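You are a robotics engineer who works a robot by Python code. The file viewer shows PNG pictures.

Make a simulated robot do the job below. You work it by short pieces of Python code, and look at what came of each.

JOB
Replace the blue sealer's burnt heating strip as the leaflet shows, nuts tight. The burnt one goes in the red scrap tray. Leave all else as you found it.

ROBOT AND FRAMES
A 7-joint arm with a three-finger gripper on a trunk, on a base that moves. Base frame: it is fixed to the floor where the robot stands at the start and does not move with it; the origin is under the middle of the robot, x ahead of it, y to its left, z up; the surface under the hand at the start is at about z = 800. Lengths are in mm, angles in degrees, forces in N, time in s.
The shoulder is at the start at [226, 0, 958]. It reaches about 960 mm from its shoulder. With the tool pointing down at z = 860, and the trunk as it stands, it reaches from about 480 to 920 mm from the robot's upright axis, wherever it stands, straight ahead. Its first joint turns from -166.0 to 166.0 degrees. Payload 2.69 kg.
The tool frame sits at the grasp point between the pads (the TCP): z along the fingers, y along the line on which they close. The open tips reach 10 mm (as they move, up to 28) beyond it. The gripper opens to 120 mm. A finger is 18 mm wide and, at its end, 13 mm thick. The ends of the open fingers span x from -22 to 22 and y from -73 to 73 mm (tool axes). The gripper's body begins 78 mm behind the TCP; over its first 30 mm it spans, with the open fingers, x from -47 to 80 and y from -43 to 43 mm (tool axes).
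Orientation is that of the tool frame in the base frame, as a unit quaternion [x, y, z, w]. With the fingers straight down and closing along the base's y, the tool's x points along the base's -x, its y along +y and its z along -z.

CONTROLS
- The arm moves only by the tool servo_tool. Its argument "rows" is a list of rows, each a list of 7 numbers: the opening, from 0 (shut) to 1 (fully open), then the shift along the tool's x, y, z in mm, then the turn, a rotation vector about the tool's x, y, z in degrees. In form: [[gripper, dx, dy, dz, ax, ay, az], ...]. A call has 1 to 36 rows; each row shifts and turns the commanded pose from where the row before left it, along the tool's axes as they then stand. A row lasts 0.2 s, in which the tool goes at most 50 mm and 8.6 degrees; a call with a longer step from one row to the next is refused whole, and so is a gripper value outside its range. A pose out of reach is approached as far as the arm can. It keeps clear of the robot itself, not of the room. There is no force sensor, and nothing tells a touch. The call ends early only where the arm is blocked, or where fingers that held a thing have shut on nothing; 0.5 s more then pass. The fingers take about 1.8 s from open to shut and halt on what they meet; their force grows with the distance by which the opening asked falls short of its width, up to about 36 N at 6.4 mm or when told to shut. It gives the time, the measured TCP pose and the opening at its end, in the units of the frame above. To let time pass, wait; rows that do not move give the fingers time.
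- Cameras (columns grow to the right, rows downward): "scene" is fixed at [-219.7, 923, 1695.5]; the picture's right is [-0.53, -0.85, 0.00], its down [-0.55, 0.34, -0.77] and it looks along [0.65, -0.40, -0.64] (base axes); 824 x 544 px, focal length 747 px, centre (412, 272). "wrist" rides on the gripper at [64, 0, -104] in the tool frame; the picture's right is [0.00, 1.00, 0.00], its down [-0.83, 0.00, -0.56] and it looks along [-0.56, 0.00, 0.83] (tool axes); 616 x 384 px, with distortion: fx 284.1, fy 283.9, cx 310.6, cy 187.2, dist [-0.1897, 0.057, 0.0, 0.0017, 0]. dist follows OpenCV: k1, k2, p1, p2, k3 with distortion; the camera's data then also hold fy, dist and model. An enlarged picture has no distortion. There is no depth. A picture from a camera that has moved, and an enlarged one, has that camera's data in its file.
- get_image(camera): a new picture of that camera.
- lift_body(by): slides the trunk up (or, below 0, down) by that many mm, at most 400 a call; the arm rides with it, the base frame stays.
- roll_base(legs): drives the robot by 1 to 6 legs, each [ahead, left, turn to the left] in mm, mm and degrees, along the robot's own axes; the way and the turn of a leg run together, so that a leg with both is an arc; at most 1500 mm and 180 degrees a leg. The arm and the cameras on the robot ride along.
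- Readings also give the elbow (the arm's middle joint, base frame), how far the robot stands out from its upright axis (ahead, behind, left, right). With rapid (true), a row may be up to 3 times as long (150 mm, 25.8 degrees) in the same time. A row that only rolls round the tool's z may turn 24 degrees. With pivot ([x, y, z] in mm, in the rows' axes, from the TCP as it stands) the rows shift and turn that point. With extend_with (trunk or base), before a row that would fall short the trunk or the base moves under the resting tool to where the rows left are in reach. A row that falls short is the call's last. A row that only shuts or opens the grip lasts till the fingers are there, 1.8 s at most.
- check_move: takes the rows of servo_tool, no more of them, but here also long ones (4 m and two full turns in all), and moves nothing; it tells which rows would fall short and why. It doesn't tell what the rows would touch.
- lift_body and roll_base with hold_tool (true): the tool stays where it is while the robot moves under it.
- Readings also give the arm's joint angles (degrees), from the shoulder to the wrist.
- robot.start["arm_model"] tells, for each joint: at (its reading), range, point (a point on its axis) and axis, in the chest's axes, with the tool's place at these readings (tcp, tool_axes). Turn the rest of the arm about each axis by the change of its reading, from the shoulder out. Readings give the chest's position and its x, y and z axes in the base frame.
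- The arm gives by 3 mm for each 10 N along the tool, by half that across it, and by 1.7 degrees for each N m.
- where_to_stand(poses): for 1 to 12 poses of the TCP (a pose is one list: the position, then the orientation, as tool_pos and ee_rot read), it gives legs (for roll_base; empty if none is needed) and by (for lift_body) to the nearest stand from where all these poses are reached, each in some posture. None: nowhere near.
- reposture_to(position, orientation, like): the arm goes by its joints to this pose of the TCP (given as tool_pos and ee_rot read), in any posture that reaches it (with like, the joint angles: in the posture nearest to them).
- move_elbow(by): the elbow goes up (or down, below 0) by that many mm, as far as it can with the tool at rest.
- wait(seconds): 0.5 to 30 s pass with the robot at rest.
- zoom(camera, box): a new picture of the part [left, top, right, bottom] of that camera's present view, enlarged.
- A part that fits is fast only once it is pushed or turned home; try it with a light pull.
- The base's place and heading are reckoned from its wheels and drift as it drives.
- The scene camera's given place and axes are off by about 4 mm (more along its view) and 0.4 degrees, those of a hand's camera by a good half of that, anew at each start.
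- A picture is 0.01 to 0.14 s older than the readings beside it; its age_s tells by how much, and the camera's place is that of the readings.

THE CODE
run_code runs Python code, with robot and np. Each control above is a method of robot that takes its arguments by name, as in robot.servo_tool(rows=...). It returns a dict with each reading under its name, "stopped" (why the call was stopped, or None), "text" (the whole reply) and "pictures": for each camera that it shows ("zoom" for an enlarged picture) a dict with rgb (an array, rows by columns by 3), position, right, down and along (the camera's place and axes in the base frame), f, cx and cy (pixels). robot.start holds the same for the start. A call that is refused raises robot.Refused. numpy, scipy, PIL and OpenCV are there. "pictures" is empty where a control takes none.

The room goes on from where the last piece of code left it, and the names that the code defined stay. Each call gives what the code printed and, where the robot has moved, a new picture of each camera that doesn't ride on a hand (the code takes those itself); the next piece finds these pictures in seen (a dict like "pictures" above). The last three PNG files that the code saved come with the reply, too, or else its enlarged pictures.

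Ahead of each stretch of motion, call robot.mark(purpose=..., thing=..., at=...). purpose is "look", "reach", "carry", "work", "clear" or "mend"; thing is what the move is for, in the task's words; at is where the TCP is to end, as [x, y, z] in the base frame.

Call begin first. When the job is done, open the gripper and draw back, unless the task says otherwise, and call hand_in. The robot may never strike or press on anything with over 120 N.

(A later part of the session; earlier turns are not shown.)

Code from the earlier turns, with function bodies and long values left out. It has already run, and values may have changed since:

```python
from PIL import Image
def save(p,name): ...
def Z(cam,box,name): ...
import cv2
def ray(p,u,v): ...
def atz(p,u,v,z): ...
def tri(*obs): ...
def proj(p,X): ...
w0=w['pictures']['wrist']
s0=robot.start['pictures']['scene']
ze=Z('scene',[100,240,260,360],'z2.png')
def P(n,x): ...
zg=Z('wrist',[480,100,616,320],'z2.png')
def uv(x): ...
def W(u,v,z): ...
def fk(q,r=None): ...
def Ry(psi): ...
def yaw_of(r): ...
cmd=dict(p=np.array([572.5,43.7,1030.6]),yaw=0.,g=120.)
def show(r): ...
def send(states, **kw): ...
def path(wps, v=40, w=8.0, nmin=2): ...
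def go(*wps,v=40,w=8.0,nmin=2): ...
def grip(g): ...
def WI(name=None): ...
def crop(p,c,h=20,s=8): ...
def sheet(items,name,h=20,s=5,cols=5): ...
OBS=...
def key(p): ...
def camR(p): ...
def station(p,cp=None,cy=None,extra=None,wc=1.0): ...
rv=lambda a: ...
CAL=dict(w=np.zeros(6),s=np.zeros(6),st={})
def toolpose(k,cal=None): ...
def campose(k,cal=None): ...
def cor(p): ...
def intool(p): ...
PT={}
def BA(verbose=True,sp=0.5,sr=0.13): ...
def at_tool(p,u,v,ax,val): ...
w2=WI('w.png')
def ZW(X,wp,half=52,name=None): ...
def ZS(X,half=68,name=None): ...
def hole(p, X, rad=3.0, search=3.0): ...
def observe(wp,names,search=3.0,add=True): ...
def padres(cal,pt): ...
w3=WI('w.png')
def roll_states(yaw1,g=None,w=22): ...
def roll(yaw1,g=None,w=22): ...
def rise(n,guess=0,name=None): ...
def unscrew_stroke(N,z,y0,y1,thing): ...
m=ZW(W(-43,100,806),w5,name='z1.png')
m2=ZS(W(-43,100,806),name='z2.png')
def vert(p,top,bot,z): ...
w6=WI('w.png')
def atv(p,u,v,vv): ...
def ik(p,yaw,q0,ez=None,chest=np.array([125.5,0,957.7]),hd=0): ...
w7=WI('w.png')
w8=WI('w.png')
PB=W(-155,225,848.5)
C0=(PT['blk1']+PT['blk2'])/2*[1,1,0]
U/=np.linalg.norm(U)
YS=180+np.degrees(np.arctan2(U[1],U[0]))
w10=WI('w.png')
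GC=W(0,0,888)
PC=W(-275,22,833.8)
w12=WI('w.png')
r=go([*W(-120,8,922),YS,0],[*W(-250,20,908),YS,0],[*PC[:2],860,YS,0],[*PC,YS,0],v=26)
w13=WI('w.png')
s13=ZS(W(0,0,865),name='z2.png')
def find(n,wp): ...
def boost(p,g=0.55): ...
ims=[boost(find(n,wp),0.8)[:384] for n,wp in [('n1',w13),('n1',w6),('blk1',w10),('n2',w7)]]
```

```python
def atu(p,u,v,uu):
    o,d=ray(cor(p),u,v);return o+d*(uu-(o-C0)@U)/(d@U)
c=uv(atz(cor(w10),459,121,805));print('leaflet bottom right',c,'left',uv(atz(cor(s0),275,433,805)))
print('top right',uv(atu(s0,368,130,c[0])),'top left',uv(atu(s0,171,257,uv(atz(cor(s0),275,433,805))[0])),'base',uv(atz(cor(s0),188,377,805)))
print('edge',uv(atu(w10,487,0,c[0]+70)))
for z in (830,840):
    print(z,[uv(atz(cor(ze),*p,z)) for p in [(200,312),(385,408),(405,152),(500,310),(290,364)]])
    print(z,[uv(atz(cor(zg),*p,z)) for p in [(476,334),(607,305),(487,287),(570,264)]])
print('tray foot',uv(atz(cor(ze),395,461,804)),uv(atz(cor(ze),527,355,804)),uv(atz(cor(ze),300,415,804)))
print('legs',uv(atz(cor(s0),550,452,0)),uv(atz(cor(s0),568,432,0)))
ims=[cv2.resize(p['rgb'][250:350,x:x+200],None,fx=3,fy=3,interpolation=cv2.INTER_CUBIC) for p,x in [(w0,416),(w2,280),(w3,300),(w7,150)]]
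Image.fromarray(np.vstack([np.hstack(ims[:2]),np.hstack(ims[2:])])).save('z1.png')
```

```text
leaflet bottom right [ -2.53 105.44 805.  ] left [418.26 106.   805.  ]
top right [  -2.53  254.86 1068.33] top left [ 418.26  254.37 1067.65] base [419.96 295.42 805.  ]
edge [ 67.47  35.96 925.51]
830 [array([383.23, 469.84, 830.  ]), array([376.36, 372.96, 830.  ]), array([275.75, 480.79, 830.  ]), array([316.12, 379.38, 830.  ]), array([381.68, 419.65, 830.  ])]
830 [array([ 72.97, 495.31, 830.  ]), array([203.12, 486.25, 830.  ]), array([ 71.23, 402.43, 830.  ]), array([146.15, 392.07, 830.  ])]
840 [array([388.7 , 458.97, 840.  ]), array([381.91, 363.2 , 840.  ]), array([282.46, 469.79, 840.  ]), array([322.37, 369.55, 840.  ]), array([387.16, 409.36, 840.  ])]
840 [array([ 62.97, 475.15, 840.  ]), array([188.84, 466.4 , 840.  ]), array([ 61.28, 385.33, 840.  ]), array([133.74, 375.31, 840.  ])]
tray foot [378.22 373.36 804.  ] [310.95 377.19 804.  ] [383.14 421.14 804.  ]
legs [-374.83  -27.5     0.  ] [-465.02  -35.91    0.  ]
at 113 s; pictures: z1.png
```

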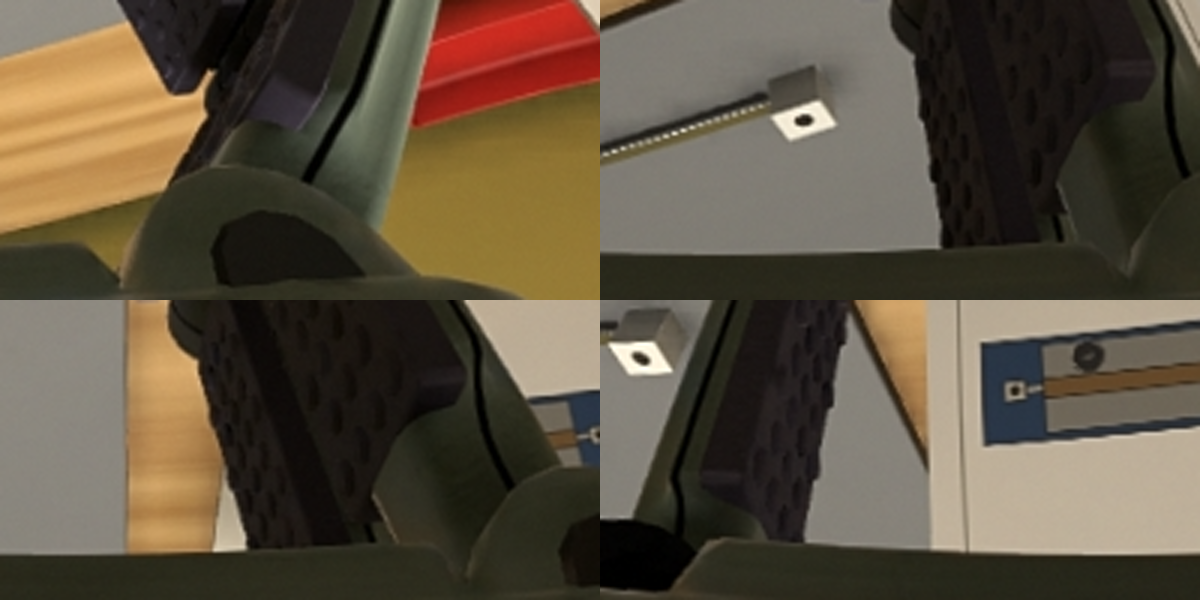

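```python
BA(False)
C0=(PT['blk1']+PT['blk2'])/2*[1,1,0];U=(PT['blk2']-PT['blk1'])*[1,1,0];L=np.linalg.norm(U);U/=L;V=np.array([U[1],-U[0],0]);Y1=np.degrees(np.arctan2(U[1],U[0]));print(C0,Y1,L,PT['blk1'])
robot.mark(purpose='clear',thing='cover',at=list(PC))
grip(32)
B1=np.array([*PT['blk1'][:2],888.])
robot.mark(purpose='reach',thing='burnt heating strip',at=list(B1))
r=go([*PC[:2],852,YS,32],[*W(-215,12,915),205,32],[*B1[:2],912,Y1+4,32],[*B1,Y1,32],v=14,w=8.4)
w14=WI('w.png');station(w14,extra=r)
s14=ZS(W(0,0,865),name='z2.png')
observe(w14,['blk1']);BA(False);tp,tM=toolpose(key(w14));print('blk in tool',tM.T@(PT['blk1']-tp),uv(tp))
g14=Z('wrist',[240,100,380,200],'z3.png')
```

```text
[533.5  301.74   0.  ] 111.55429334574646 243.96103746559672 [578.31 188.29 872.97]
t 113.9 pos [653.8, 53.4, 834.1] cmd [655.3  54.2 833.8] yaw -68.49/291.60 tilt [ 0.03 -0.16] g 32.4 q [-67.4, 108.5, 84.4, 115.1, 70.8, 87.0, -159.5] stop None
t 119.8 pos [578.9, 189.2, 888.3] cmd [578.3 188.3 888. ] yaw 111.70/111.55 tilt [-0.09  0.06] g 32.4 q [-89.9, 104.0, 72.0, 117.8, 68.9, 98.8, 36.6] stop None
station meas-cmd [ 1.16  0.24 -0.73] [-0.16  0.1   0.23]
blk1 [295.38 195.56] 0.61 1.08 shift [1.11 0.3  0.  ]
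blk in tool [ 0.17 -0.38 14.94] [-121.79   -0.12  887.89]
at 120 s; pictures: scene, w.png, z2.png, z3.png
```

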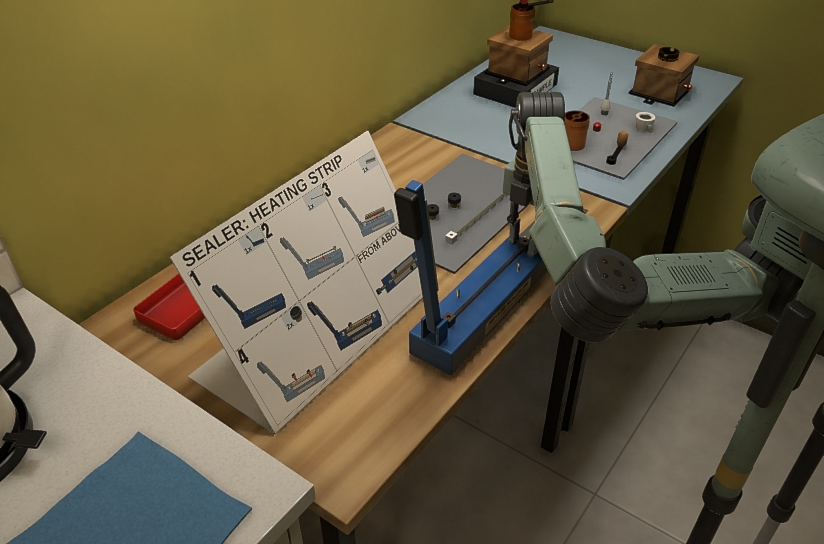

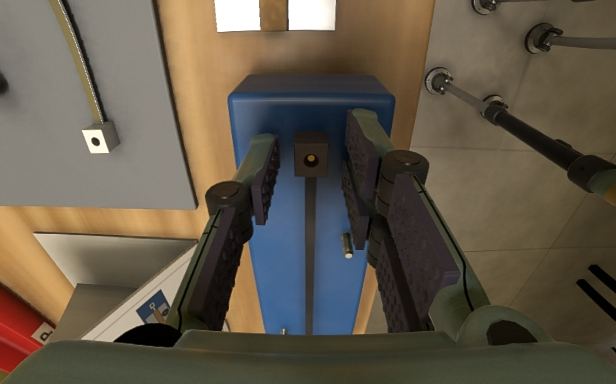

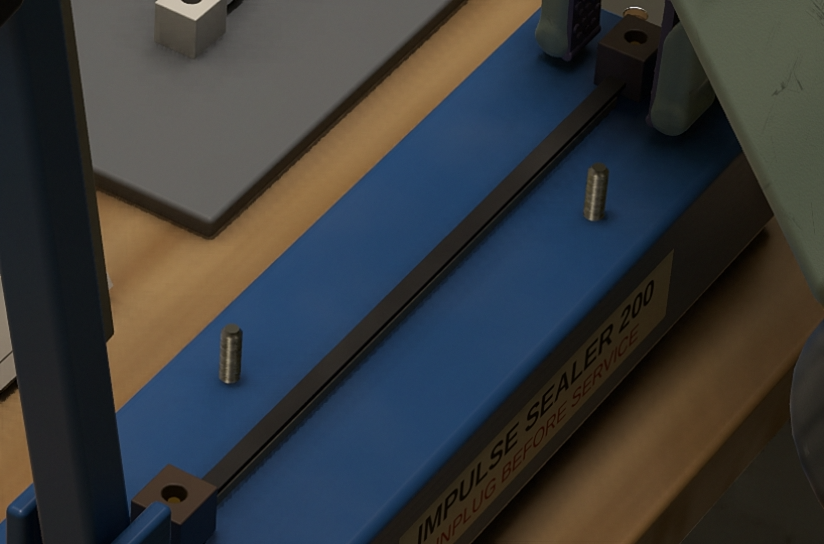

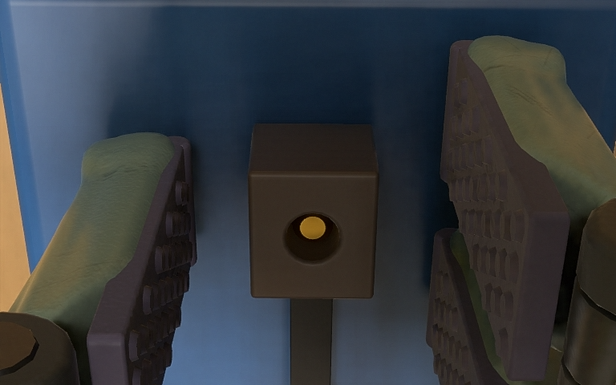

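```python
r=grip(0)
w15=WI();station(w15,extra=r)
g15=Z('wrist',[240,100,380,200],'z1.png');h15=Z('wrist',[240,250,380,340]);s15=ZS(W(0,0,865))
rise('blk2')
robot.mark(purpose='carry',thing='burnt heating strip',at=[*B1[:2],910])
r=go([*B1[:2],910,Y1,0],v=7)
w16=WI('w.png');station(w16,extra=r)
g16=Z('wrist',[240,100,380,200],'z1.png');h16=Z('wrist',[240,250,380,340]);s16=ZS(W(10,0,865),name='z2.png')
rise('blk2',20)
```

```text
t 120.8 pos [578.9, 189.2, 888.3] cmd [578.3 188.3 888. ] yaw 111.70/111.55 tilt [-0.09  0.06] g 15.9 q [-89.9, 104.0, 72.0, 117.8, 68.9, 98.9, 36.6] stop None
station meas-cmd [ 1.08  0.25 -0.73] [-0.16  0.09  0.22]
Traceback (most recent call last):
  File "code35", line 3, in <module>
    g15=Z('wrist',[240,100,380,200],'z1.png');h15=Z('wrist',[240,250,380,340]);s15=ZS(W(0,0,865))
                                                  ~^^^^^^^^^^^^^^^^^^^^^^^^^^^
TypeError: Z() missing 1 required positional argument: 'name'
at 121 s; pictures: scene, z1.png
```

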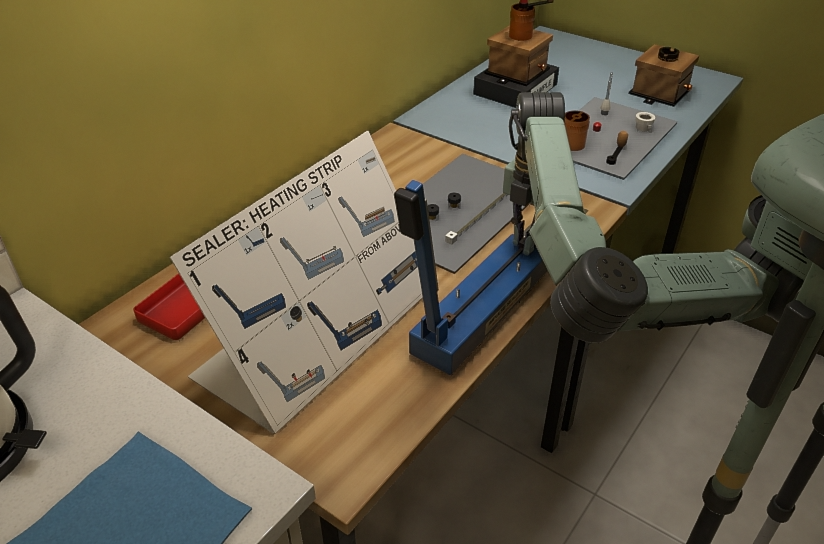

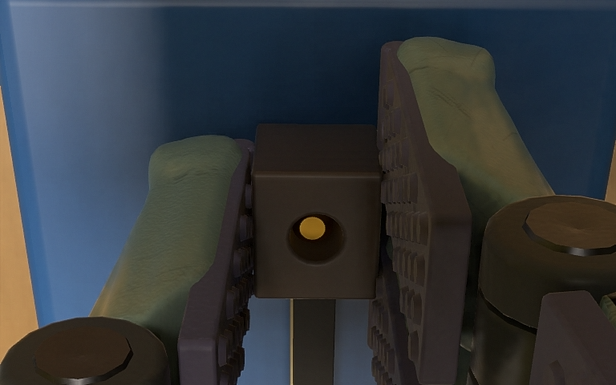

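```python
def Z(cam,box,name=None):
    p=robot.zoom(camera=cam,box=box)['pictures']['zoom']
    if name: save(p,name)
    return p
h15=Z('wrist',[240,250,380,340]);s15=ZS(W(0,0,865))
rise('blk2')
robot.mark(purpose='carry',thing='burnt heating strip',at=[*B1[:2],910])
r=go([*B1[:2],910,Y1,0],v=7)
w16=WI('w.png');station(w16,extra=r)
g16=Z('wrist',[240,100,380,200],'z1.png');h16=Z('wrist',[240,250,380,340]);s16=ZS(W(10,0,865),name='z2.png')
rise('blk2',20)
```

```text
blk2 rise -0.21 side 0.18 mm 0.64 1.08
t 122.3 pos [576.7, 188.6, 908.4] cmd [578.3 188.3 910. ] yaw 111.70/111.55 tilt [-0.06 -0.09] g 15.9 q [-89.8, 105.4, 69.8, 116.1, 66.8, 100.5, 37.2] stop None
station meas-cmd [-0.61  1.61  0.09] [-0.25  0.09  0.21]
blk2 rise 20.66 side 0.43 mm 0.7 1.04
at 122 s; pictures: scene, w.png, z1.png, z2.png
```

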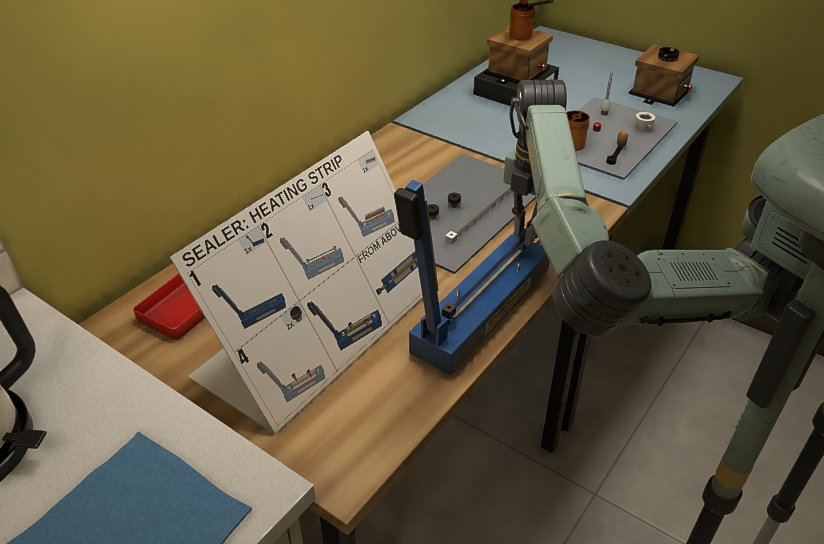

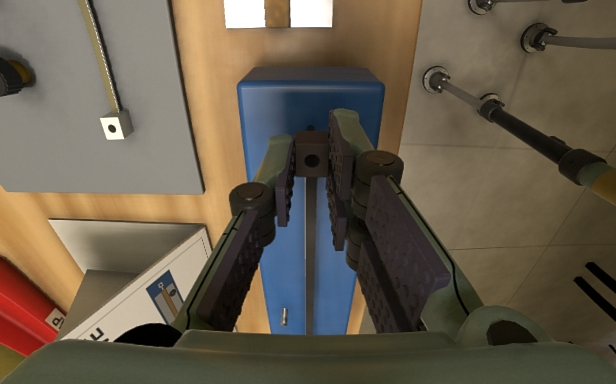

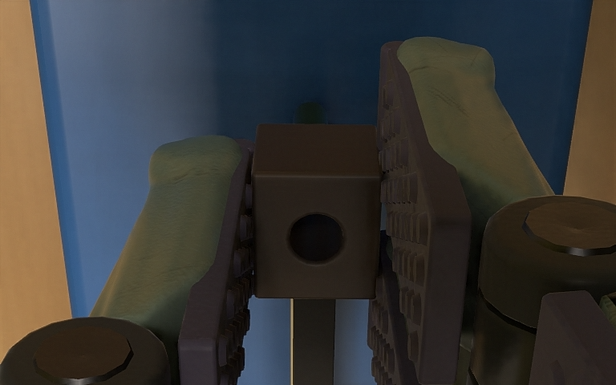

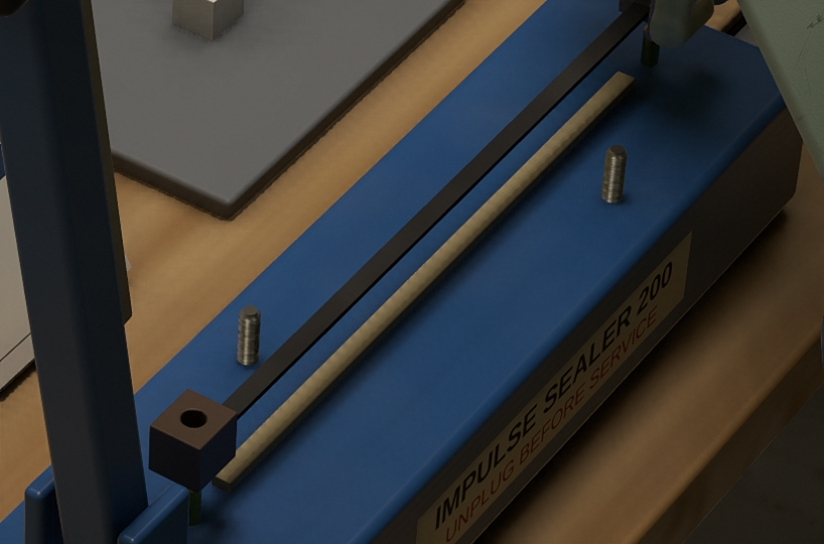

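```python
observe(w16,['n1']);BA(False)
print([uv(atz(cor(w16),*p,832)) for p in [(0,256),(50,305),(0,305),(30,338)]])
def segd(a,b,c,d):
    t=np.linspace(0,1,80)[:,None];P_=a+(b-a)*t;Q=c+(d-c)*t
    return np.linalg.norm(P_[:,None]-Q[None],axis=2).min()
def clear(pts):
    lf=(W(-3,255,1068),W(418,255,1068));lr=(W(-3,255,1068),W(-3,105,805));lv=(W(165,0,880),W(210,0,1172))
    return [round(min(segd(pts[i],pts[j],*s) for i,j in ((1,3),(3,5),(5,7)))) for s in (lf,lr,lv)]
q0=np.array(r['joint angles'])
for sh in ((220,87),(240,40),(250,60),(270,0)):
  for dz in (0,75):
    ch=np.array([125.5+sh[0],sh[1],957.7+dz]);print(sh,dz,'axis',uv([sh[0],sh[1]-4,0]))
    for X in (W(-60,200,1130),W(20,330,1125),W(100,441,1000),W(100,441,837)):
        for ez in (1100+dz,1155+dz):
            q,pts=ik(X,Y1,q0,ez,ch);print('   ',uv(X),np.round(q),'err %.1f'%np.linalg.norm(pts[-1]-X),np.round(uv(pts[3])),clear(pts))
```

```text
n1 [-1710.25 -4661.43] 0.0 0.92 shift [ 6.43 -0.83  0.  ]
[array([ 27.75, 344.81, 832.  ]), array([124.98, 346.54, 832.  ]), array([124.38, 412.2 , 832.  ]), array([217.31, 433.76, 832.  ])]
(220, 87) 0 axis [ -88.27 -371.93    0.  ]
    [ -60.  200. 1130.] [-100.  124.   54.   93.   49.  115.   54.] err 3.5 [ 107.  -73. 1176.] [99, 99, 126]
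    [ -60.  200. 1130.] [-100.  124.   54.   93.   49.  115.   54.] err 3.5 [ 107.  -73. 1176.] [99, 99, 126]
    [  20.  330. 1125.] [-83. 124.  72.  64.  64. 115.  75.] err 5.5 [  73.    9. 1168.] [91, 93, 135]
    [  20.  330. 1125.] [-83. 124.  72.  64.  64. 115.  75.] err 5.5 [  73.    9. 1168.] [91, 93, 135]
    [ 100.  441. 1000.] [-61. 113.  88.  29.  80. 111.  98.] err 0.0 [  17.  116. 1100.] [83, 95, 214]
    [ 100.  441. 1000.] [-56. 124. 137.  29.  35. 101. 105.] err 0.0 [  -9.  110. 1138.] [108, 112, 238]
    [100. 441. 837.] [-70. 116. 121.  56.  51.  82.  92.] err 0.0 [  59.   83. 1100.] [19, 84, 161]
    [100. 441. 837.] [-61. 124. 145.  56.  29.  75. 101.] err 0.0 [  18.   94. 1135.] [37, 70, 207]
(220, 87) 75 axis [ -88.27 -371.93    0.  ]
    [ -60.  200. 1130.] [-97. 114.  55. 103.  56. 115.  47.] err 0.0 [ 137.  -51. 1195.] [101, 101, 92]
    [ -60.  200. 1130.] [-102.  120.   59.  103.   51.  109.   52.] err 0.0 [ 125.  -80. 1230.] [101, 101, 130]
    [  20.  330. 1125.] [-84. 115.  70.  74.  69. 115.  70.] err 0.1 [ 101.   18. 1197.] [94, 97, 113]
    [  20.  330. 1125.] [-86. 122.  78.  73.  61. 109.  73.] err 0.0 [  90.   -0. 1230.] [94, 97, 134]
    [ 100.  441. 1000.] [-69. 115. 104.  47.  63.  97.  92.] err 0.0 [  54.   87. 1175.] [134, 153, 178]
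    [ 100.  441. 1000.] [-64. 124. 132.  47.  38.  89.  99.] err 0.0 [  21.   89. 1215.] [156, 167, 213]
    [100. 441. 837.] [-64. 117. 140.  60.  37.  69.  96.] err 0.0 [  40.   99. 1175.] [58, 92, 195]
    [100. 441. 837.] [-61. 119. 147.  60.  31.  67.  99.] err 0.1 [  28.  104. 1183.] [62, 91, 210]
(240, 40) 0 axis [-139.33 -370.6     0.  ]
    [ -60.  200. 1130.] [-105.  124.   56.   90.   51.  115.   62.] err 3.8 [  63.  -96. 1175.] [99, 99, 173]
    [ -60.  200. 1130.] [-105.  124.   56.   90.   51.  115.   62.] err 3.8 [  63.  -96. 1175.] [99, 99, 173]
    [  20.  330. 1125.] [-85. 124.  74.  59.  66. 115.  83.] err 6.0 [  27.    4. 1167.] [90, 93, 180]
    [  20.  330. 1125.] [-85. 124.  74.  59.  66. 115.  83.] err 6.0 [  27.    4. 1167.] [90, 93, 180]
    [ 100.  441. 1000.] [-56. 112.  88.  11.  87. 111. 112.] err 4.1 [ -62.  136. 1096.] [76, 76, 290]
    [ 100.  441. 1000.] [-56. 114. 103.  12.  73. 109. 112.] err 4.1 [ -61.  135. 1096.] [77, 77, 289]
    [100. 441. 837.] [-66. 117. 136.  47.  39.  81. 103.] err 0.0 [  -5.   96. 1100.] [19, 49, 223]
    [100. 441. 837.] [-62. 120. 147.  47.  29.  79. 107.] err 0.2 [ -20.  102. 1111.] [25, 44, 241]
(240, 40) 75 axis [-139.33 -370.6     0.  ]
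    [ -60.  200. 1130.] [-103.  114.   56.  100.   57.  115.   56.] err 0.0 [  94.  -80. 1196.] [101, 101, 142]
    [ -60.  200. 1130.] [-107.  120.   61.  100.   53.  109.   61.] err 0.0 [  80. -105. 1230.] [101, 101, 176]
    [  20.  330. 1125.] [-86. 115.  72.  68.  71. 115.  78.] err 0.1 [  56.    9. 1198.] [94, 97, 156]
    [  20.  330. 1125.] [-88. 122.  81.  68.  62. 109.  81.] err 0.0 [  43.   -7. 1230.] [94, 97, 177]
    [ 100.  441. 1000.] [-65. 116. 121.  34.  51.  96. 104.] err 0.0 [ -14.  103. 1175.] [132, 135, 245]
    [ 100.  441. 1000.] [-59. 121. 147.  34.  28.  91. 110.] err 0.2 [ -37.  108. 1195.] [144, 145, 270]
    [100. 441. 837.] [-63. 115. 147.  51.  31.  71. 105.] err 0.1 [  -9.  107. 1159.] [51, 68, 239]
    [100. 441. 837.] [-63. 115. 147.  51.  31.  71. 105.] err 0.2 [  -9.  107. 1160.] [51, 68, 239]
(250, 60) 0 axis [-124.4  -353.95    0.  ]
    [ -60.  200. 1130.] [-106.  124.   54.   93.   49.  115.   59.] err 3.4 [  79.  -88. 1176.] [99, 99, 156]
    [ -60.  200. 1130.] [-106.  124.   54.   93.   49.  115.   59.] err 3.4 [  79.  -88. 1176.] [99, 99, 156]
    [  20.  330. 1125.] [-88. 124.  71.  65.  64. 115.  79.] err 5.5 [  50.    6. 1168.] [91, 93, 158]
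    [  20.  330. 1125.] [-88. 124.  71.  65.  64. 115.  79.] err 5.5 [  50.    6. 1168.] [91, 93, 158]
    [ 100.  441. 1000.] [-65. 113.  87.  30.  80. 111. 102.] err 0.0 [  -1.  121. 1100.] [82, 88, 232]
    [ 100.  441. 1000.] [-60. 124. 136.  30.  36. 101. 108.] err 0.0 [ -28.  117. 1138.] [107, 108, 258]
    [100. 441. 837.] [-73. 116. 120.  56.  51.  82.  95.] err 0.0 [  38.   86. 1100.] [19, 72, 180]
    [100. 441. 837.] [-65. 124. 145.  56.  29.  75. 104.] err 0.0 [  -2.  100. 1135.] [38, 61, 227]
(250, 60) 75 axis [-124.4  -353.95    0.  ]
    [ -60.  200. 1130.] [-103.  113.   54.  104.   55.  115.   52.] err 0.0 [ 111.  -69. 1195.] [101, 101, 123]
    [ -60.  200. 1130.] [-109.  120.   58.  104.   51.  109.   58.] err 0.0 [  96.  -97. 1230.] [101, 101, 160]
    [  20.  330. 1125.] [-89. 115.  69.  74.  69. 115.  74.] err 0.1 [  79.   13. 1197.] [94, 97, 134]
    [  20.  330. 1125.] [-91. 122.  78.  74.  61. 109.  77.] err 0.0 [  66.   -4. 1230.] [94, 97, 155]
    [ 100.  441. 1000.] [-73. 115. 104.  47.  63.  97.  96.] err 0.0 [  33.   91. 1175.] [133, 147, 197]
    [ 100.  441. 1000.] [-67. 124. 131.  47.  38.  89. 102.] err 0.0 [   1.   94. 1215.] [156, 163, 233]
    [100. 441. 837.] [-68. 117. 140.  60.  38.  69. 100.] err 0.0 [  20.  103. 1175.] [58, 85, 214]
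    [100. 441. 837.] [-65. 119. 147.  60.  31.  67. 103.] err 0.1 [   7.  109. 1184.] [63, 84, 230]
(270, 0) 0 axis [-187.55 -357.39    0.  ]
    [ -60.  200. 1130.] [-110.  124.   57.   88.   52.  115.   70.] err 4.0 [  20. -111. 1175.] [98, 98, 214]
    [ -60.  200. 1130.] [-110.  124.   57.   88.   52.  115.   70.] err 4.0 [  20. -111. 1175.] [98, 98, 214]
    [  20.  330. 1125.] [-87. 124.  76.  56.  67. 115.  90.] err 6.3 [ -13.    5. 1166.] [90, 93, 219]
    [  20.  330. 1125.] [-88. 124.  76.  56.  67. 115.  90.] err 6.3 [ -13.    5. 1166.] [90, 93, 219]
    [ 100.  441. 1000.] [-60. 112.  86.  11.  89. 109. 116.] err 8.4 [ -89.  138. 1095.] [81, 81, 315]
    [ 100.  441. 1000.] [-60. 112.  88.  11.  87. 108. 116.] err 8.4 [ -89.  138. 1095.] [81, 81, 315]
    [100. 441. 837.] [-64. 116. 147.  39.  30.  82. 112.] err 0.0 [ -53.  114. 1091.] [15, 21, 272]
    [100. 441. 837.] [-64. 116. 147.  40.  30.  82. 112.] err 0.3 [ -53.  113. 1092.] [16, 22, 272]
(270, 0) 75 axis [-187.55 -357.39    0.  ]
    [ -60.  200. 1130.] [-109.  114.   58.   99.   58.  115.   64.] err 0.1 [  53.  -99. 1196.] [101, 101, 187]
    [ -60.  200. 1130.] [-113.  121.   62.   99.   54.  109.   69.] err 0.0 [  36. -121. 1230.] [101, 101, 217]
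    [  20.  330. 1125.] [-89. 116.  73.  65.  72. 115.  85.] err 0.1 [  16.    7. 1198.] [94, 97, 195]
    [  20.  330. 1125.] [-91. 123.  83.  65.  62. 109.  88.] err 0.0 [   3.   -7. 1230.] [94, 97, 215]
    [ 100.  441. 1000.] [-59. 115. 147.  21.  30.  97. 117.] err 0.2 [ -74.  133. 1159.] [119, 119, 309]
    [ 100.  441. 1000.] [-60. 116. 147.  23.  29.  96. 116.] err 0.6 [ -73.  129. 1165.] [123, 123, 306]
    [100. 441. 837.] [-65. 112. 147.  45.  32.  74. 111.] err 0.1 [ -42.  115. 1142.] [43, 49, 270]
    [100. 441. 837.] [-66. 112. 147.  45.  32.  74. 110.] err 0.3 [ -42.  115. 1143.] [44, 50, 270]
at 122 s; pictures: z3.png
```

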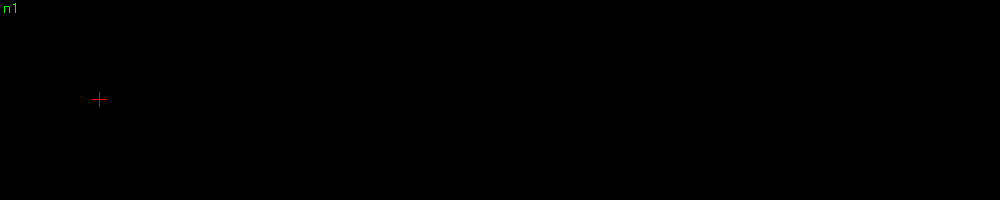

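```python
OBS.pop();BA(False);observe(w16,['n2']);BA(False);print(CAL['w'],PT['blk1'],PT['n1'],PT['n2'])
print([uv(atz(cor(w16),*p,832)) for p in [(0,256),(50,305),(0,305),(30,338)]])
q1=np.array([-64,117,140,60,37,69,96.])
for au in (-90,-20,40):
  for av in (-370,-340,-310,-290):
    sh=W(au,av,0)[:2]+[0,4];ch=np.array([125.5+sh[0],sh[1],957.7+76]);print(au,av,np.round(sh))
    for ez in (1170,1236):
        X=W(100,441,838);q,pts=ik(X,Y1-4,q1,ez,ch);print('   ',np.round(q),'err %.1f'%np.linalg.norm(pts[-1]-X),np.round(uv(pts[3])),clear(pts))
```

```text
n2 [323.5  201.76] 0.7 1.08 shift [ 0.23 -0.29  0.  ]
[-0.5  -0.93  0.47  0.02  0.37 -0.41] [578.54 188.37 872.94] [802.21  23.83 825.98] [716.19 252.18 825.94]
[array([ 30.72, 347.91, 832.  ]), array([127.65, 348.07, 832.  ]), array([127.91, 414.76, 832.  ]), array([220.45, 434.89, 832.  ])]
-90 -370 [222.  86.]
    [-66. 116. 136.  60.  42.  70.  99.] err 0.0 [  48.   96. 1170.] [55, 94, 187]
    [-62. 120. 147.  60.  31.  67. 103.] err 0.1 [  27.  105. 1185.] [64, 92, 211]
-90 -340 [250.  97.]
    [-75. 115. 124.  70.  52.  71.  92.] err 0.0 [  82.   93. 1170.] [55, 109, 157]
    [-65. 124. 147.  70.  31.  63. 102.] err 0.0 [  34.  113. 1211.] [77, 104, 213]
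-90 -310 [278. 108.]
    [-82. 115. 117.  78.  58.  72.  88.] err 0.0 [ 106.   93. 1170.] [55, 119, 138]
    [-74. 124. 135.  78.  41.  63.  96.] err 0.0 [  65.  110. 1214.] [78, 116, 187]
-90 -290 [297. 115.]
    [-86. 114. 114.  83.  61.  72.  86.] err 0.0 [ 119.   93. 1170.] [55, 125, 129]
    [-79. 124. 130.  83.  46.  63.  93.] err 0.0 [  80.  109. 1216.] [79, 122, 175]
-20 -370 [197. 151.]
    [-68. 115. 125.  69.  52.  71.  86.] err 0.0 [ 122.   93. 1170.] [55, 126, 126]
    [-58. 124. 147.  69.  31.  63.  96.] err 0.1 [  73.  107. 1209.] [75, 117, 175]
-20 -340 [225. 162.]
    [-75. 115. 117.  78.  58.  72.  81.] err 0.0 [ 149.   96. 1170.] [55, 138, 110]
    [-67. 124. 135.  78.  41.  63.  89.] err 0.0 [ 106.  108. 1214.] [77, 131, 152]
-20 -310 [253. 173.]
    [-81. 114. 112.  85.  63.  72.  77.] err 0.0 [ 171.  100. 1170.] [56, 147, 102]
    [-74. 124. 127.  85.  48.  63.  84.] err 0.0 [ 132.  111. 1217.] [79, 142, 138]
-20 -290 [271. 181.]
    [-85. 114. 110.  90.  65.  72.  75.] err 0.0 [ 183.  102. 1170.] [56, 152, 99]
    [-79. 124. 123.  90.  51.  63.  81.] err 0.0 [ 145.  113. 1219.] [80, 147, 132]
40 -370 [175. 207.]
    [-66. 115. 120.  74.  56.  71.  77.] err 0.0 [ 173.  100. 1170.] [56, 148, 88]
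    [-58. 124. 140.  74.  37.  63.  86.] err 0.0 [ 127.  108. 1213.] [77, 138, 128]
40 -340 [203. 218.]
    [-72. 115. 114.  82.  61.  72.  72.] err 0.0 [ 199.  107. 1170.] [57, 158, 80]
    [-66. 124. 130.  82.  45.  63.  80.] err 0.0 [ 158.  114. 1216.] [79, 151, 113]
40 -310 [230. 229.]
    [-78. 114. 110.  90.  65.  72.  69.] err 0.0 [ 220.  114. 1170.] [58, 166, 78]
    [-72. 124. 124.  90.  51.  63.  75.] err 0.0 [ 181.  120. 1219.] [82, 160, 105]
40 -290 [249. 236.]
    [-81. 114. 107.  95.  66.  72.  66.] err 0.0 [ 232.  118. 1170.] [59, 171, 79]
    [-76. 124. 120.  95.  54.  63.  72.] err 0.0 [ 195.  124. 1220.] [83, 165, 104]
at 122 s; pictures: z3.png
```

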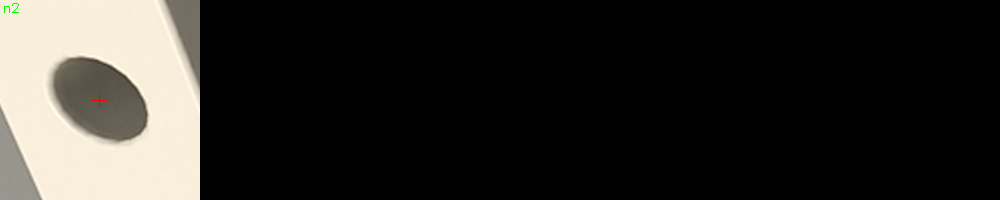

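```python
TR=W(100,441,838)
robot.mark(purpose='carry',thing='burnt heating strip',at=list(TR))
r=robot.lift_body(by=76);print(r['text'])
cmd['p']=cmd['p']+[0,0,76]
def torows(states):
    rows=[];p=cmd['p'].copy();yw=cmd['yaw']
    for s in states:
        d=Ry(yw).T@(np.array(s[:3])-p);rows.append([float(np.clip(s[4]/120,0,1)),*map(float,d),0,0,float(-(s[3]-yw))]);p=np.array(s[:3],float);yw=float(s[3])
    return rows
st=path([[*W(-112,60,1040),Y1,0],[*W(-30,130,1105),Y1-2,0],[*W(80,158,1132),Y1-4,0]],v=35)
c=robot.check_move(rows=torows(st));print(c['text'])
if 'every row' in c['text'] and not r['stopped']:
    r=send(st);print(r['text'])
w17=WI('w.png');station(w17,extra=r)
```

```text
t: 123.7
tool_pos: [577.1, 188.5, 984.6]
ee_rot: [0.827, -0.561, -0.001, 0.002]
grip_width: 15.9
joint angles: [-89.9, 105.8, 70.1, 116.2, 66.6, 100.1, 37.3]
elbow: [260.5, 341.6, 1146.1]
trunk travel left (down, up): [-611.0, 2.0]
robot x, y, heading: [0.2, -4.0, -0.2]
stands out: [628.0, 306.0, 417.0, 306.0]
chest position: [126.8, -0.3, 1033.8]
chest axes: [[1.0, 0.0, -0.0001], [0.0, 1.0, -0.0001], [0.0001, 0.0001, 1.0]]
every row is in reach
t 126.4 pos [649.5, 433.1, 1130.9] cmd [ 651.1  434.2 1132. ] yaw 107.73/107.55 tilt [0.23 0.12] g 15.9 q [-71.4, 117.2, 80.1, 45.5, 75.9, 115.3, 92.6] stop None
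t: 126.4
tool_pos: [649.5, 433.1, 1130.9]
ee_rot: [0.808, -0.59, 0.001, -0.002]
grip_width: 15.9
joint angles: [-71.4, 117.2, 80.1, 45.5, 75.9, 115.3, 92.6]
elbow: [358.6, 286.7, 1206.9]
joints allow a turn about the tool's z of: [80.0, -110.0]
trunk travel left (down, up): [-611.0, 2.0]
robot x, y, heading: [0.2, -4.0, -0.2]
stands out: [698.0, 306.0, 484.0, 306.0]
chest position: [126.7, -0.3, 1033.8]
chest axes: [[1.0, 0.0, 0.0], [0.0, 1.0, 0.0], [0.0, 0.0, 1.0]]
station meas-cmd [ 0.37  0.73 -1.98] [-0.02 -0.18  0.47]
at 126 s; pictures: scene, w.png
```

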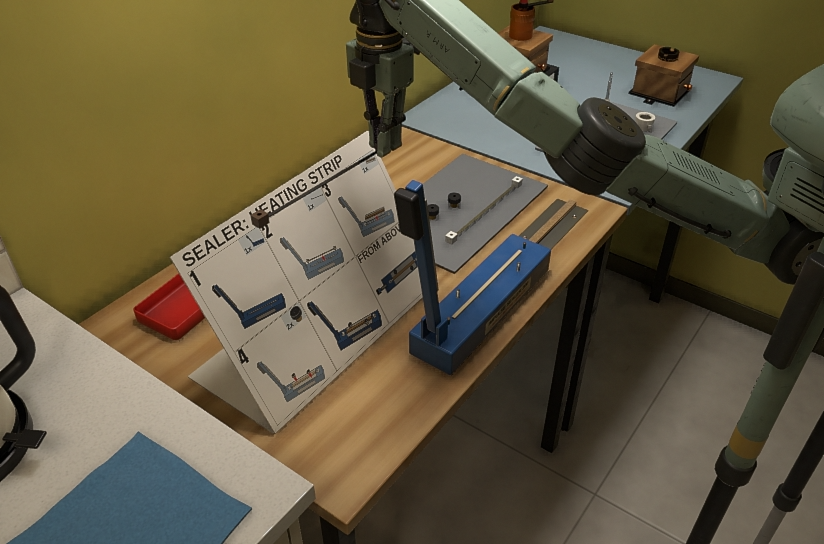

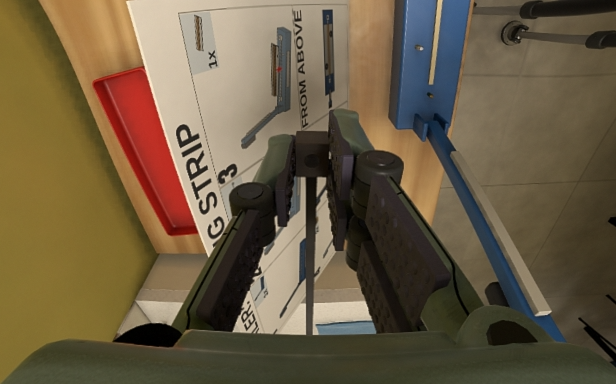

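```python
print('tray rim',[uv(atz(cor(w17),*p,832)) for p in [(92,81),(146,67),(167,236),(196,234)]])
print('wall',uv(atz(cor(w17),60,70,804)),uv(atz(cor(w17),155,250,804)))
print('far block',uv(atu(s0,260,213,80+243.5)),'leaflet top',uv(atz(cor(w17),170,145,1068)))
print('elbow',uv(r['elbow']))
sp2=ZS(W(100,0,865),name='z1.png');sp1=ZS(W(-100,0,865),name='z2.png')
wp2=ZW(W(100,10,865),w17,name='z3.png')
```

```text
tray rim [array([ 68.59, 493.81, 832.  ]), array([ 61.11, 395.92, 832.  ]), array([385.23, 472.29, 832.  ]), array([380.87, 405.73, 832.  ])]
wall [ 48.61 567.2  804.  ] [454.53 543.23 804.  ]
far block [ 323.5   172.9  1118.85] leaflet top [  87.06  253.61 1068.  ]
elbow [  50.27 -168.19 1206.9 ]
at 126 s; pictures: z1.png, z2.png, z3.png
```

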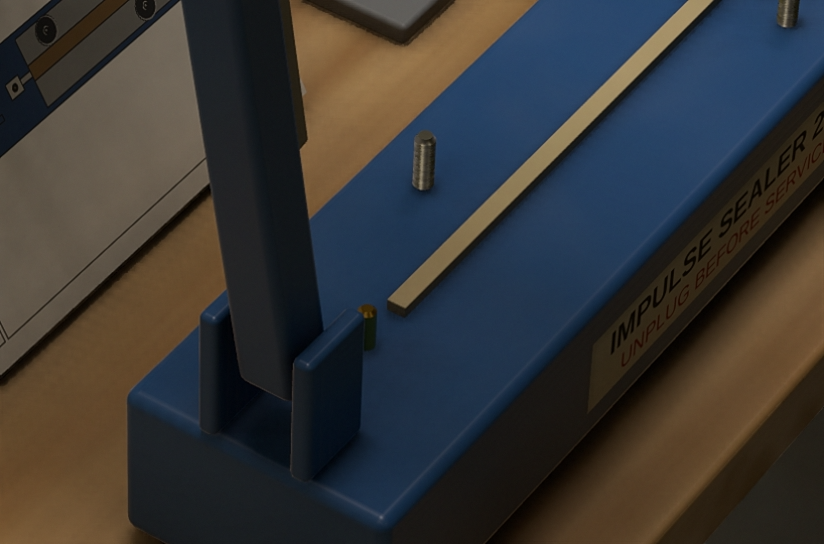

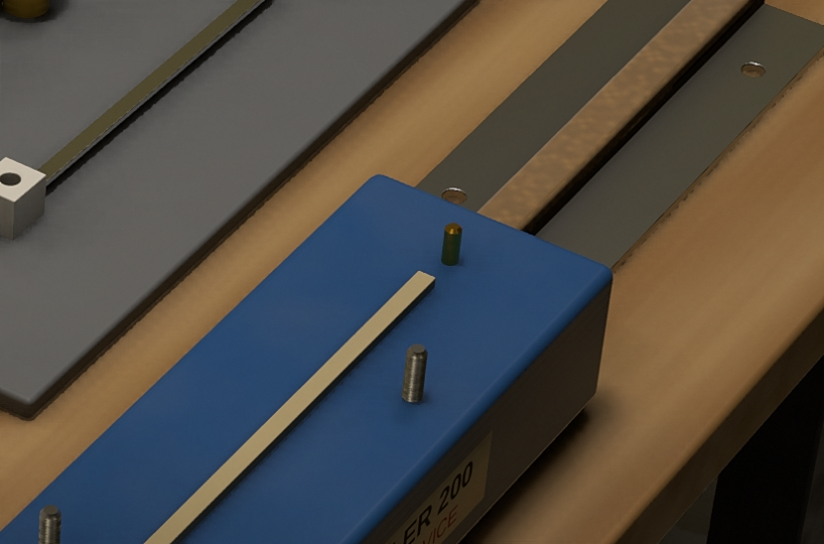

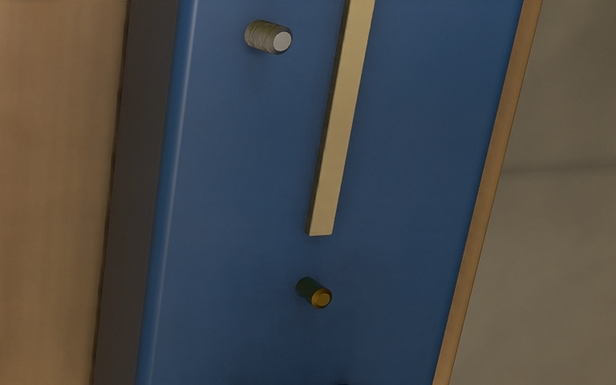

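```python
robot.mark(purpose='carry',thing='burnt heating strip',at=list(TR))
r0=r
r=robot.roll_base(legs=[[263,104,0]]);print(r['text'])
w18=WI('w.png')
print(uv(r['tool_pos']),uv(r['elbow']),yaw_of(r))
```

```text
t: 128.7
tool_pos: [918.9, 536.7, 1130.0]
ee_rot: [0.808, -0.589, 0.001, -0.002]
grip_width: 15.9
joint angles: [-71.5, 117.1, 80.1, 45.6, 75.9, 115.2, 92.5]
elbow: [626.8, 393.1, 1205.5]
trunk travel left (down, up): [-611.0, 2.0]
robot x, y, heading: [268.2, 101.4, -0.0]
stands out: [698.0, 306.0, 484.0, 306.0]
chest position: [395.0, 103.1, 1034.2]
chest axes: [[1.0, 0.0008, -0.0003], [-0.0008, 1.0, -0.0002], [0.0003, 0.0002, 1.0]]
[  76.94  444.77 1130.  ] [  50.69  120.34 1205.5 ] (np.float64(107.81877200193718), array([ 0.,  0., -1.]))
at 129 s; pictures: scene, w.png
```

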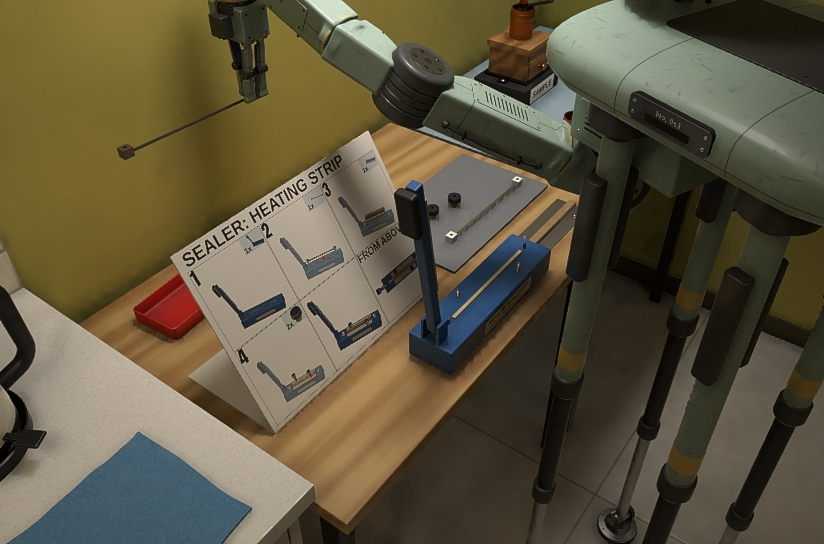

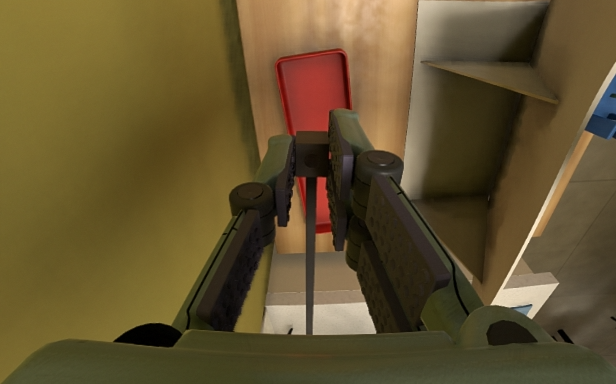

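```python
w18=WI('w.png')
cmd['p']=np.array([651.1+268.2,434.2+104.2,1132.]);cmd['yaw']=Y1-4+0.05
station(w18,extra=r)
zt=Z('wrist',[240,30,380,130],'z1.png');zt2=Z('wrist',[250,190,380,270],'z2.png')
print('tray rim',[uv(atz(cor(w18),*p,832)) for p in [(275,58),(347,48),(289,132),(352,108),(322,233)]])
print('leaflet base',[uv(atz(cor(w18),*p,806)) for p in [(418,5),(405,170)]],'top',[uv(atz(cor(w18),*p,1068)) for p in [(600,95),(500,285)]])
print('far block',uv(atz(cor(s0),126,147,1117)))
```

```text
station meas-cmd [-0.14  0.84 -2.06] [-0.01 -0.14  0.41]
tray rim [array([ 68.59, 494.46, 832.  ]), array([ 61.13, 397.42, 832.  ]), array([178.13, 485.37, 832.  ]), array([145.57, 390.39, 832.  ]), array([386.18, 442.86, 832.  ])]
leaflet base [array([  7.69, 296.27, 806.  ]), array([270.29, 290.65, 806.  ])] top [array([  62.42,  254.74, 1068.  ]), array([ 257.75,  259.06, 1068.  ])]
far block [ 318.59  461.07 1117.  ]
at 129 s; pictures: w.png, z1.png, z2.png
```

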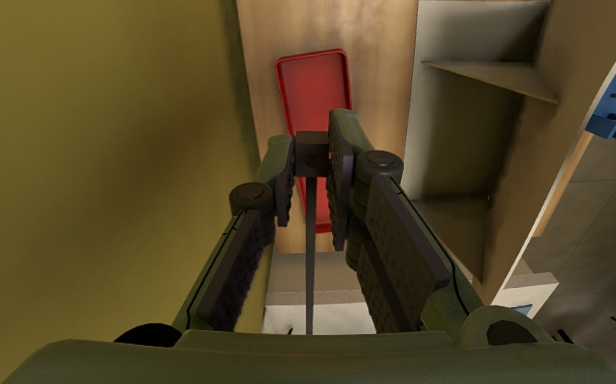

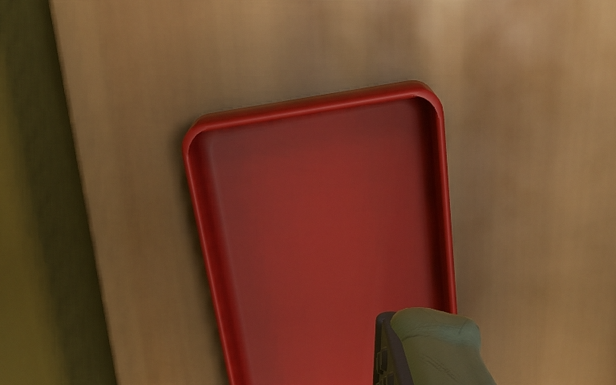

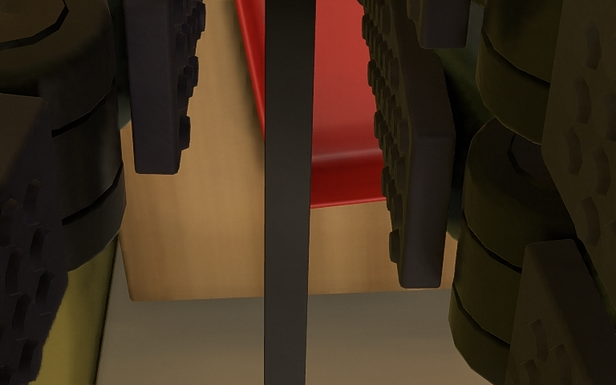

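```python
ch=np.array([394.5,103.5,1034.]);qn=np.array(r['joint angles'])
YT=Y1+4.5
for z in (900,838):
    q,pts=ik(W(101,443,z),YT,q1,1236,ch);print(z,np.round(q,1),np.round(uv(pts[3])),clear(pts))
qg,pts=ik(W(101,443,890),YT,q1,1212,ch);print(qg)
for t in np.linspace(0,1,9):
    pts,T=fk(qn+(qg-qn)*t);pts=pts+ch;print(uv(pts[-1]),uv(pts[-1]+T@[-244,0,22]),uv(pts[5]),clear(pts))
```

```text
900 [-76.5 124.  126.3  72.2  44.4  72.8  87. ] [  67.   93. 1218.] [109, 140, 176]
838 [-70.8 124.  139.6  74.3  37.1  62.8  90.2] [  52.  113. 1213.] [78, 112, 198]
[-76.83 122.85 125.63  72.66  45.81  72.21  86.22]
[  77.78  444.85 1129.76] [ 321.22  460.88 1107.35] [  78.25  444.36 1365.16] [181, 190, 203]
[  74.12  457.29 1107.75] [ 317.91  475.49 1091.77] [  68.66  453.08 1343.05] [178, 187, 200]
[  71.81  466.74 1082.38] [ 315.76  485.93 1070.51] [  62.56  460.31 1317.51] [173, 183, 197]
[  71.23  472.77 1054.04] [ 315.31  491.42 1044.13] [  60.14  465.5  1289.06] [167, 178, 193]
[  72.65  475.05 1023.29] [ 316.91  491.22 1013.39] [  61.47  468.08 1258.32] [158, 170, 189]
[ 76.28 473.31 990.78] [320.73 484.72 979.27] [  66.48  467.54 1225.91] [147, 162, 185]
[ 82.22 467.41 957.25] [326.75 471.47 942.87] [  74.97  463.43 1192.5 ] [134, 152, 181]
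[ 90.47 457.29 923.42] [334.72 451.21 905.39] [  86.63  455.37 1158.78] [119, 143, 176]
[101. 443. 890.] [344.25 423.86 868.  ] [ 101.04  443.07 1125.4 ] [101, 135, 172]
at 129 s; pictures: none, as the robot has not moved
```

```python
TR=W(101,443,838)
robot.mark(purpose='carry',thing='burnt heating strip',at=list(TR))
r=go([*W(101,443,960),YT,0],v=30);print(r['text'])
pts,T=fk(r['joint angles'],r);print(uv(pts[3]),clear(pts))
w19=WI('w.png');station(w19,extra=r)
```

```text
t 131.0 pos [906.7, 556.5, 958.4] cmd [908.4 558.4 960. ] yaw 116.09/116.05 tilt [ 0.19 -0.12] g 15.9 q [-83.2, 103.5, 83.9, 68.8, 79.3, 100.3, 76.7] stop None
t: 131.0
tool_pos: [906.7, 556.5, 958.4]
ee_rot: [0.848, -0.529, 0.002, 0.0]
grip_width: 15.9
joint angles: [-83.2, 103.5, 83.9, 68.8, 79.3, 100.3, 76.7]
elbow: [569.0, 446.7, 1119.2]
joints allow a turn about the tool's z of: [90.0, -230.0]
trunk travel left (down, up): [-611.0, 2.0]
robot x, y, heading: [268.6, 101.6, -0.0]
stands out: [688.0, 306.0, 504.0, 306.0]
chest position: [395.2, 103.2, 1034.3]
chest axes: [[1.0, 0.0008, 0.0001], [-0.0008, 1.0, 0.0], [-0.0001, 0.0, 1.0]]
[ 120.25   87.95 1122.06] [86, 143, 120]
station meas-cmd [ 0.37  0.26 -1.95] [-0.14 -0.23  0.34]
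at 131 s; pictures: scene, w.png
```

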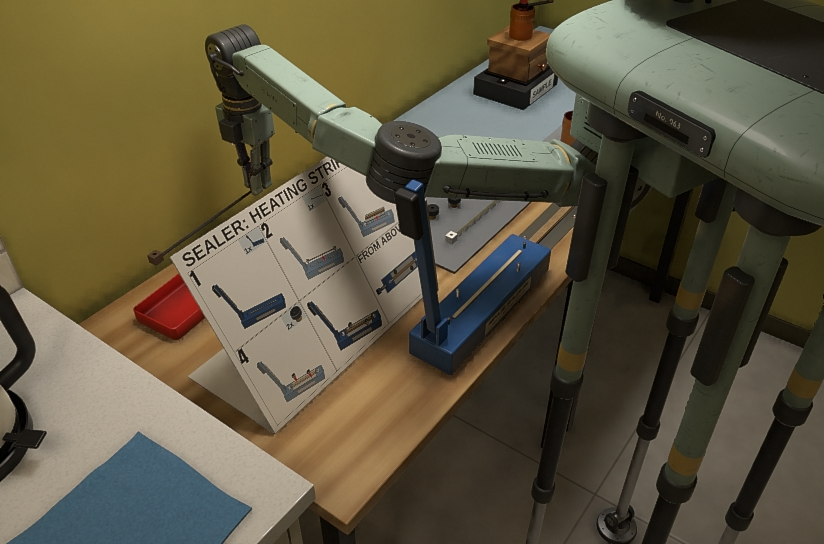

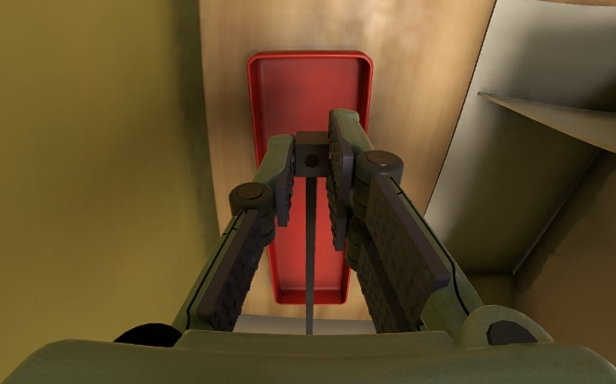

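```python
print('tray rim',[uv(atz(cor(w19),*p,832)) for p in [(248,52),(373,52),(274,304),(348,304)]])
print(tri((cor(w19),310,53),(cor(zt),308,100)))
robot.mark(purpose='carry',thing='burnt heating strip',at=list(TR))
r=robot.move_elbow(by=100);print(r['text'])
pts,T=fk(r['joint angles'],r);print(uv(pts[3]),clear(pts))
if r['elbow'][2]>1195:
    r=go([*W(101,443,880),YT,0],v=22)
    pts,T=fk(r['joint angles'],r);print(uv(pts[3]),clear(pts))
w20=WI('w.png');station(w20,extra=r)
ZS(W(90,255,1090),half=100,name='z1.png')
```

```text
tray rim [array([ 68.61, 494.52, 832.  ]), array([ 60.33, 398.56, 832.  ]), array([388.61, 469.36, 832.  ]), array([378.99, 366.21, 832.  ])]
(array([925.97, 524.54, 853.3 ]), [0.49, 0.49])
t: 131.9
tool_pos: [907.0, 556.2, 958.7]
ee_rot: [0.848, -0.53, 0.001, -0.001]
grip_width: 15.9
joint angles: [-82.9, 113.4, 98.6, 68.8, 65.0, 90.8, 79.8]
elbow: [568.3, 426.6, 1173.5]
out of reach, approached as far as the arm can: row 1
trunk travel left (down, up): [-611.0, 2.0]
robot x, y, heading: [268.6, 101.6, -0.0]
stands out: [688.0, 306.0, 503.0, 306.0]
chest position: [394.3, 102.5, 1034.8]
chest axes: [[1.0, 0.0008, 0.0001], [-0.0008, 1.0, 0.0001], [-0.0001, -0.0001, 1.0]]
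[ 104.31   80.22 1173.04] [115, 156, 132]
station meas-cmd [ 0.67 -0.06 -1.61] [-0.11 -0.2   0.26]
at 132 s; pictures: scene, w.png, z1.png
```

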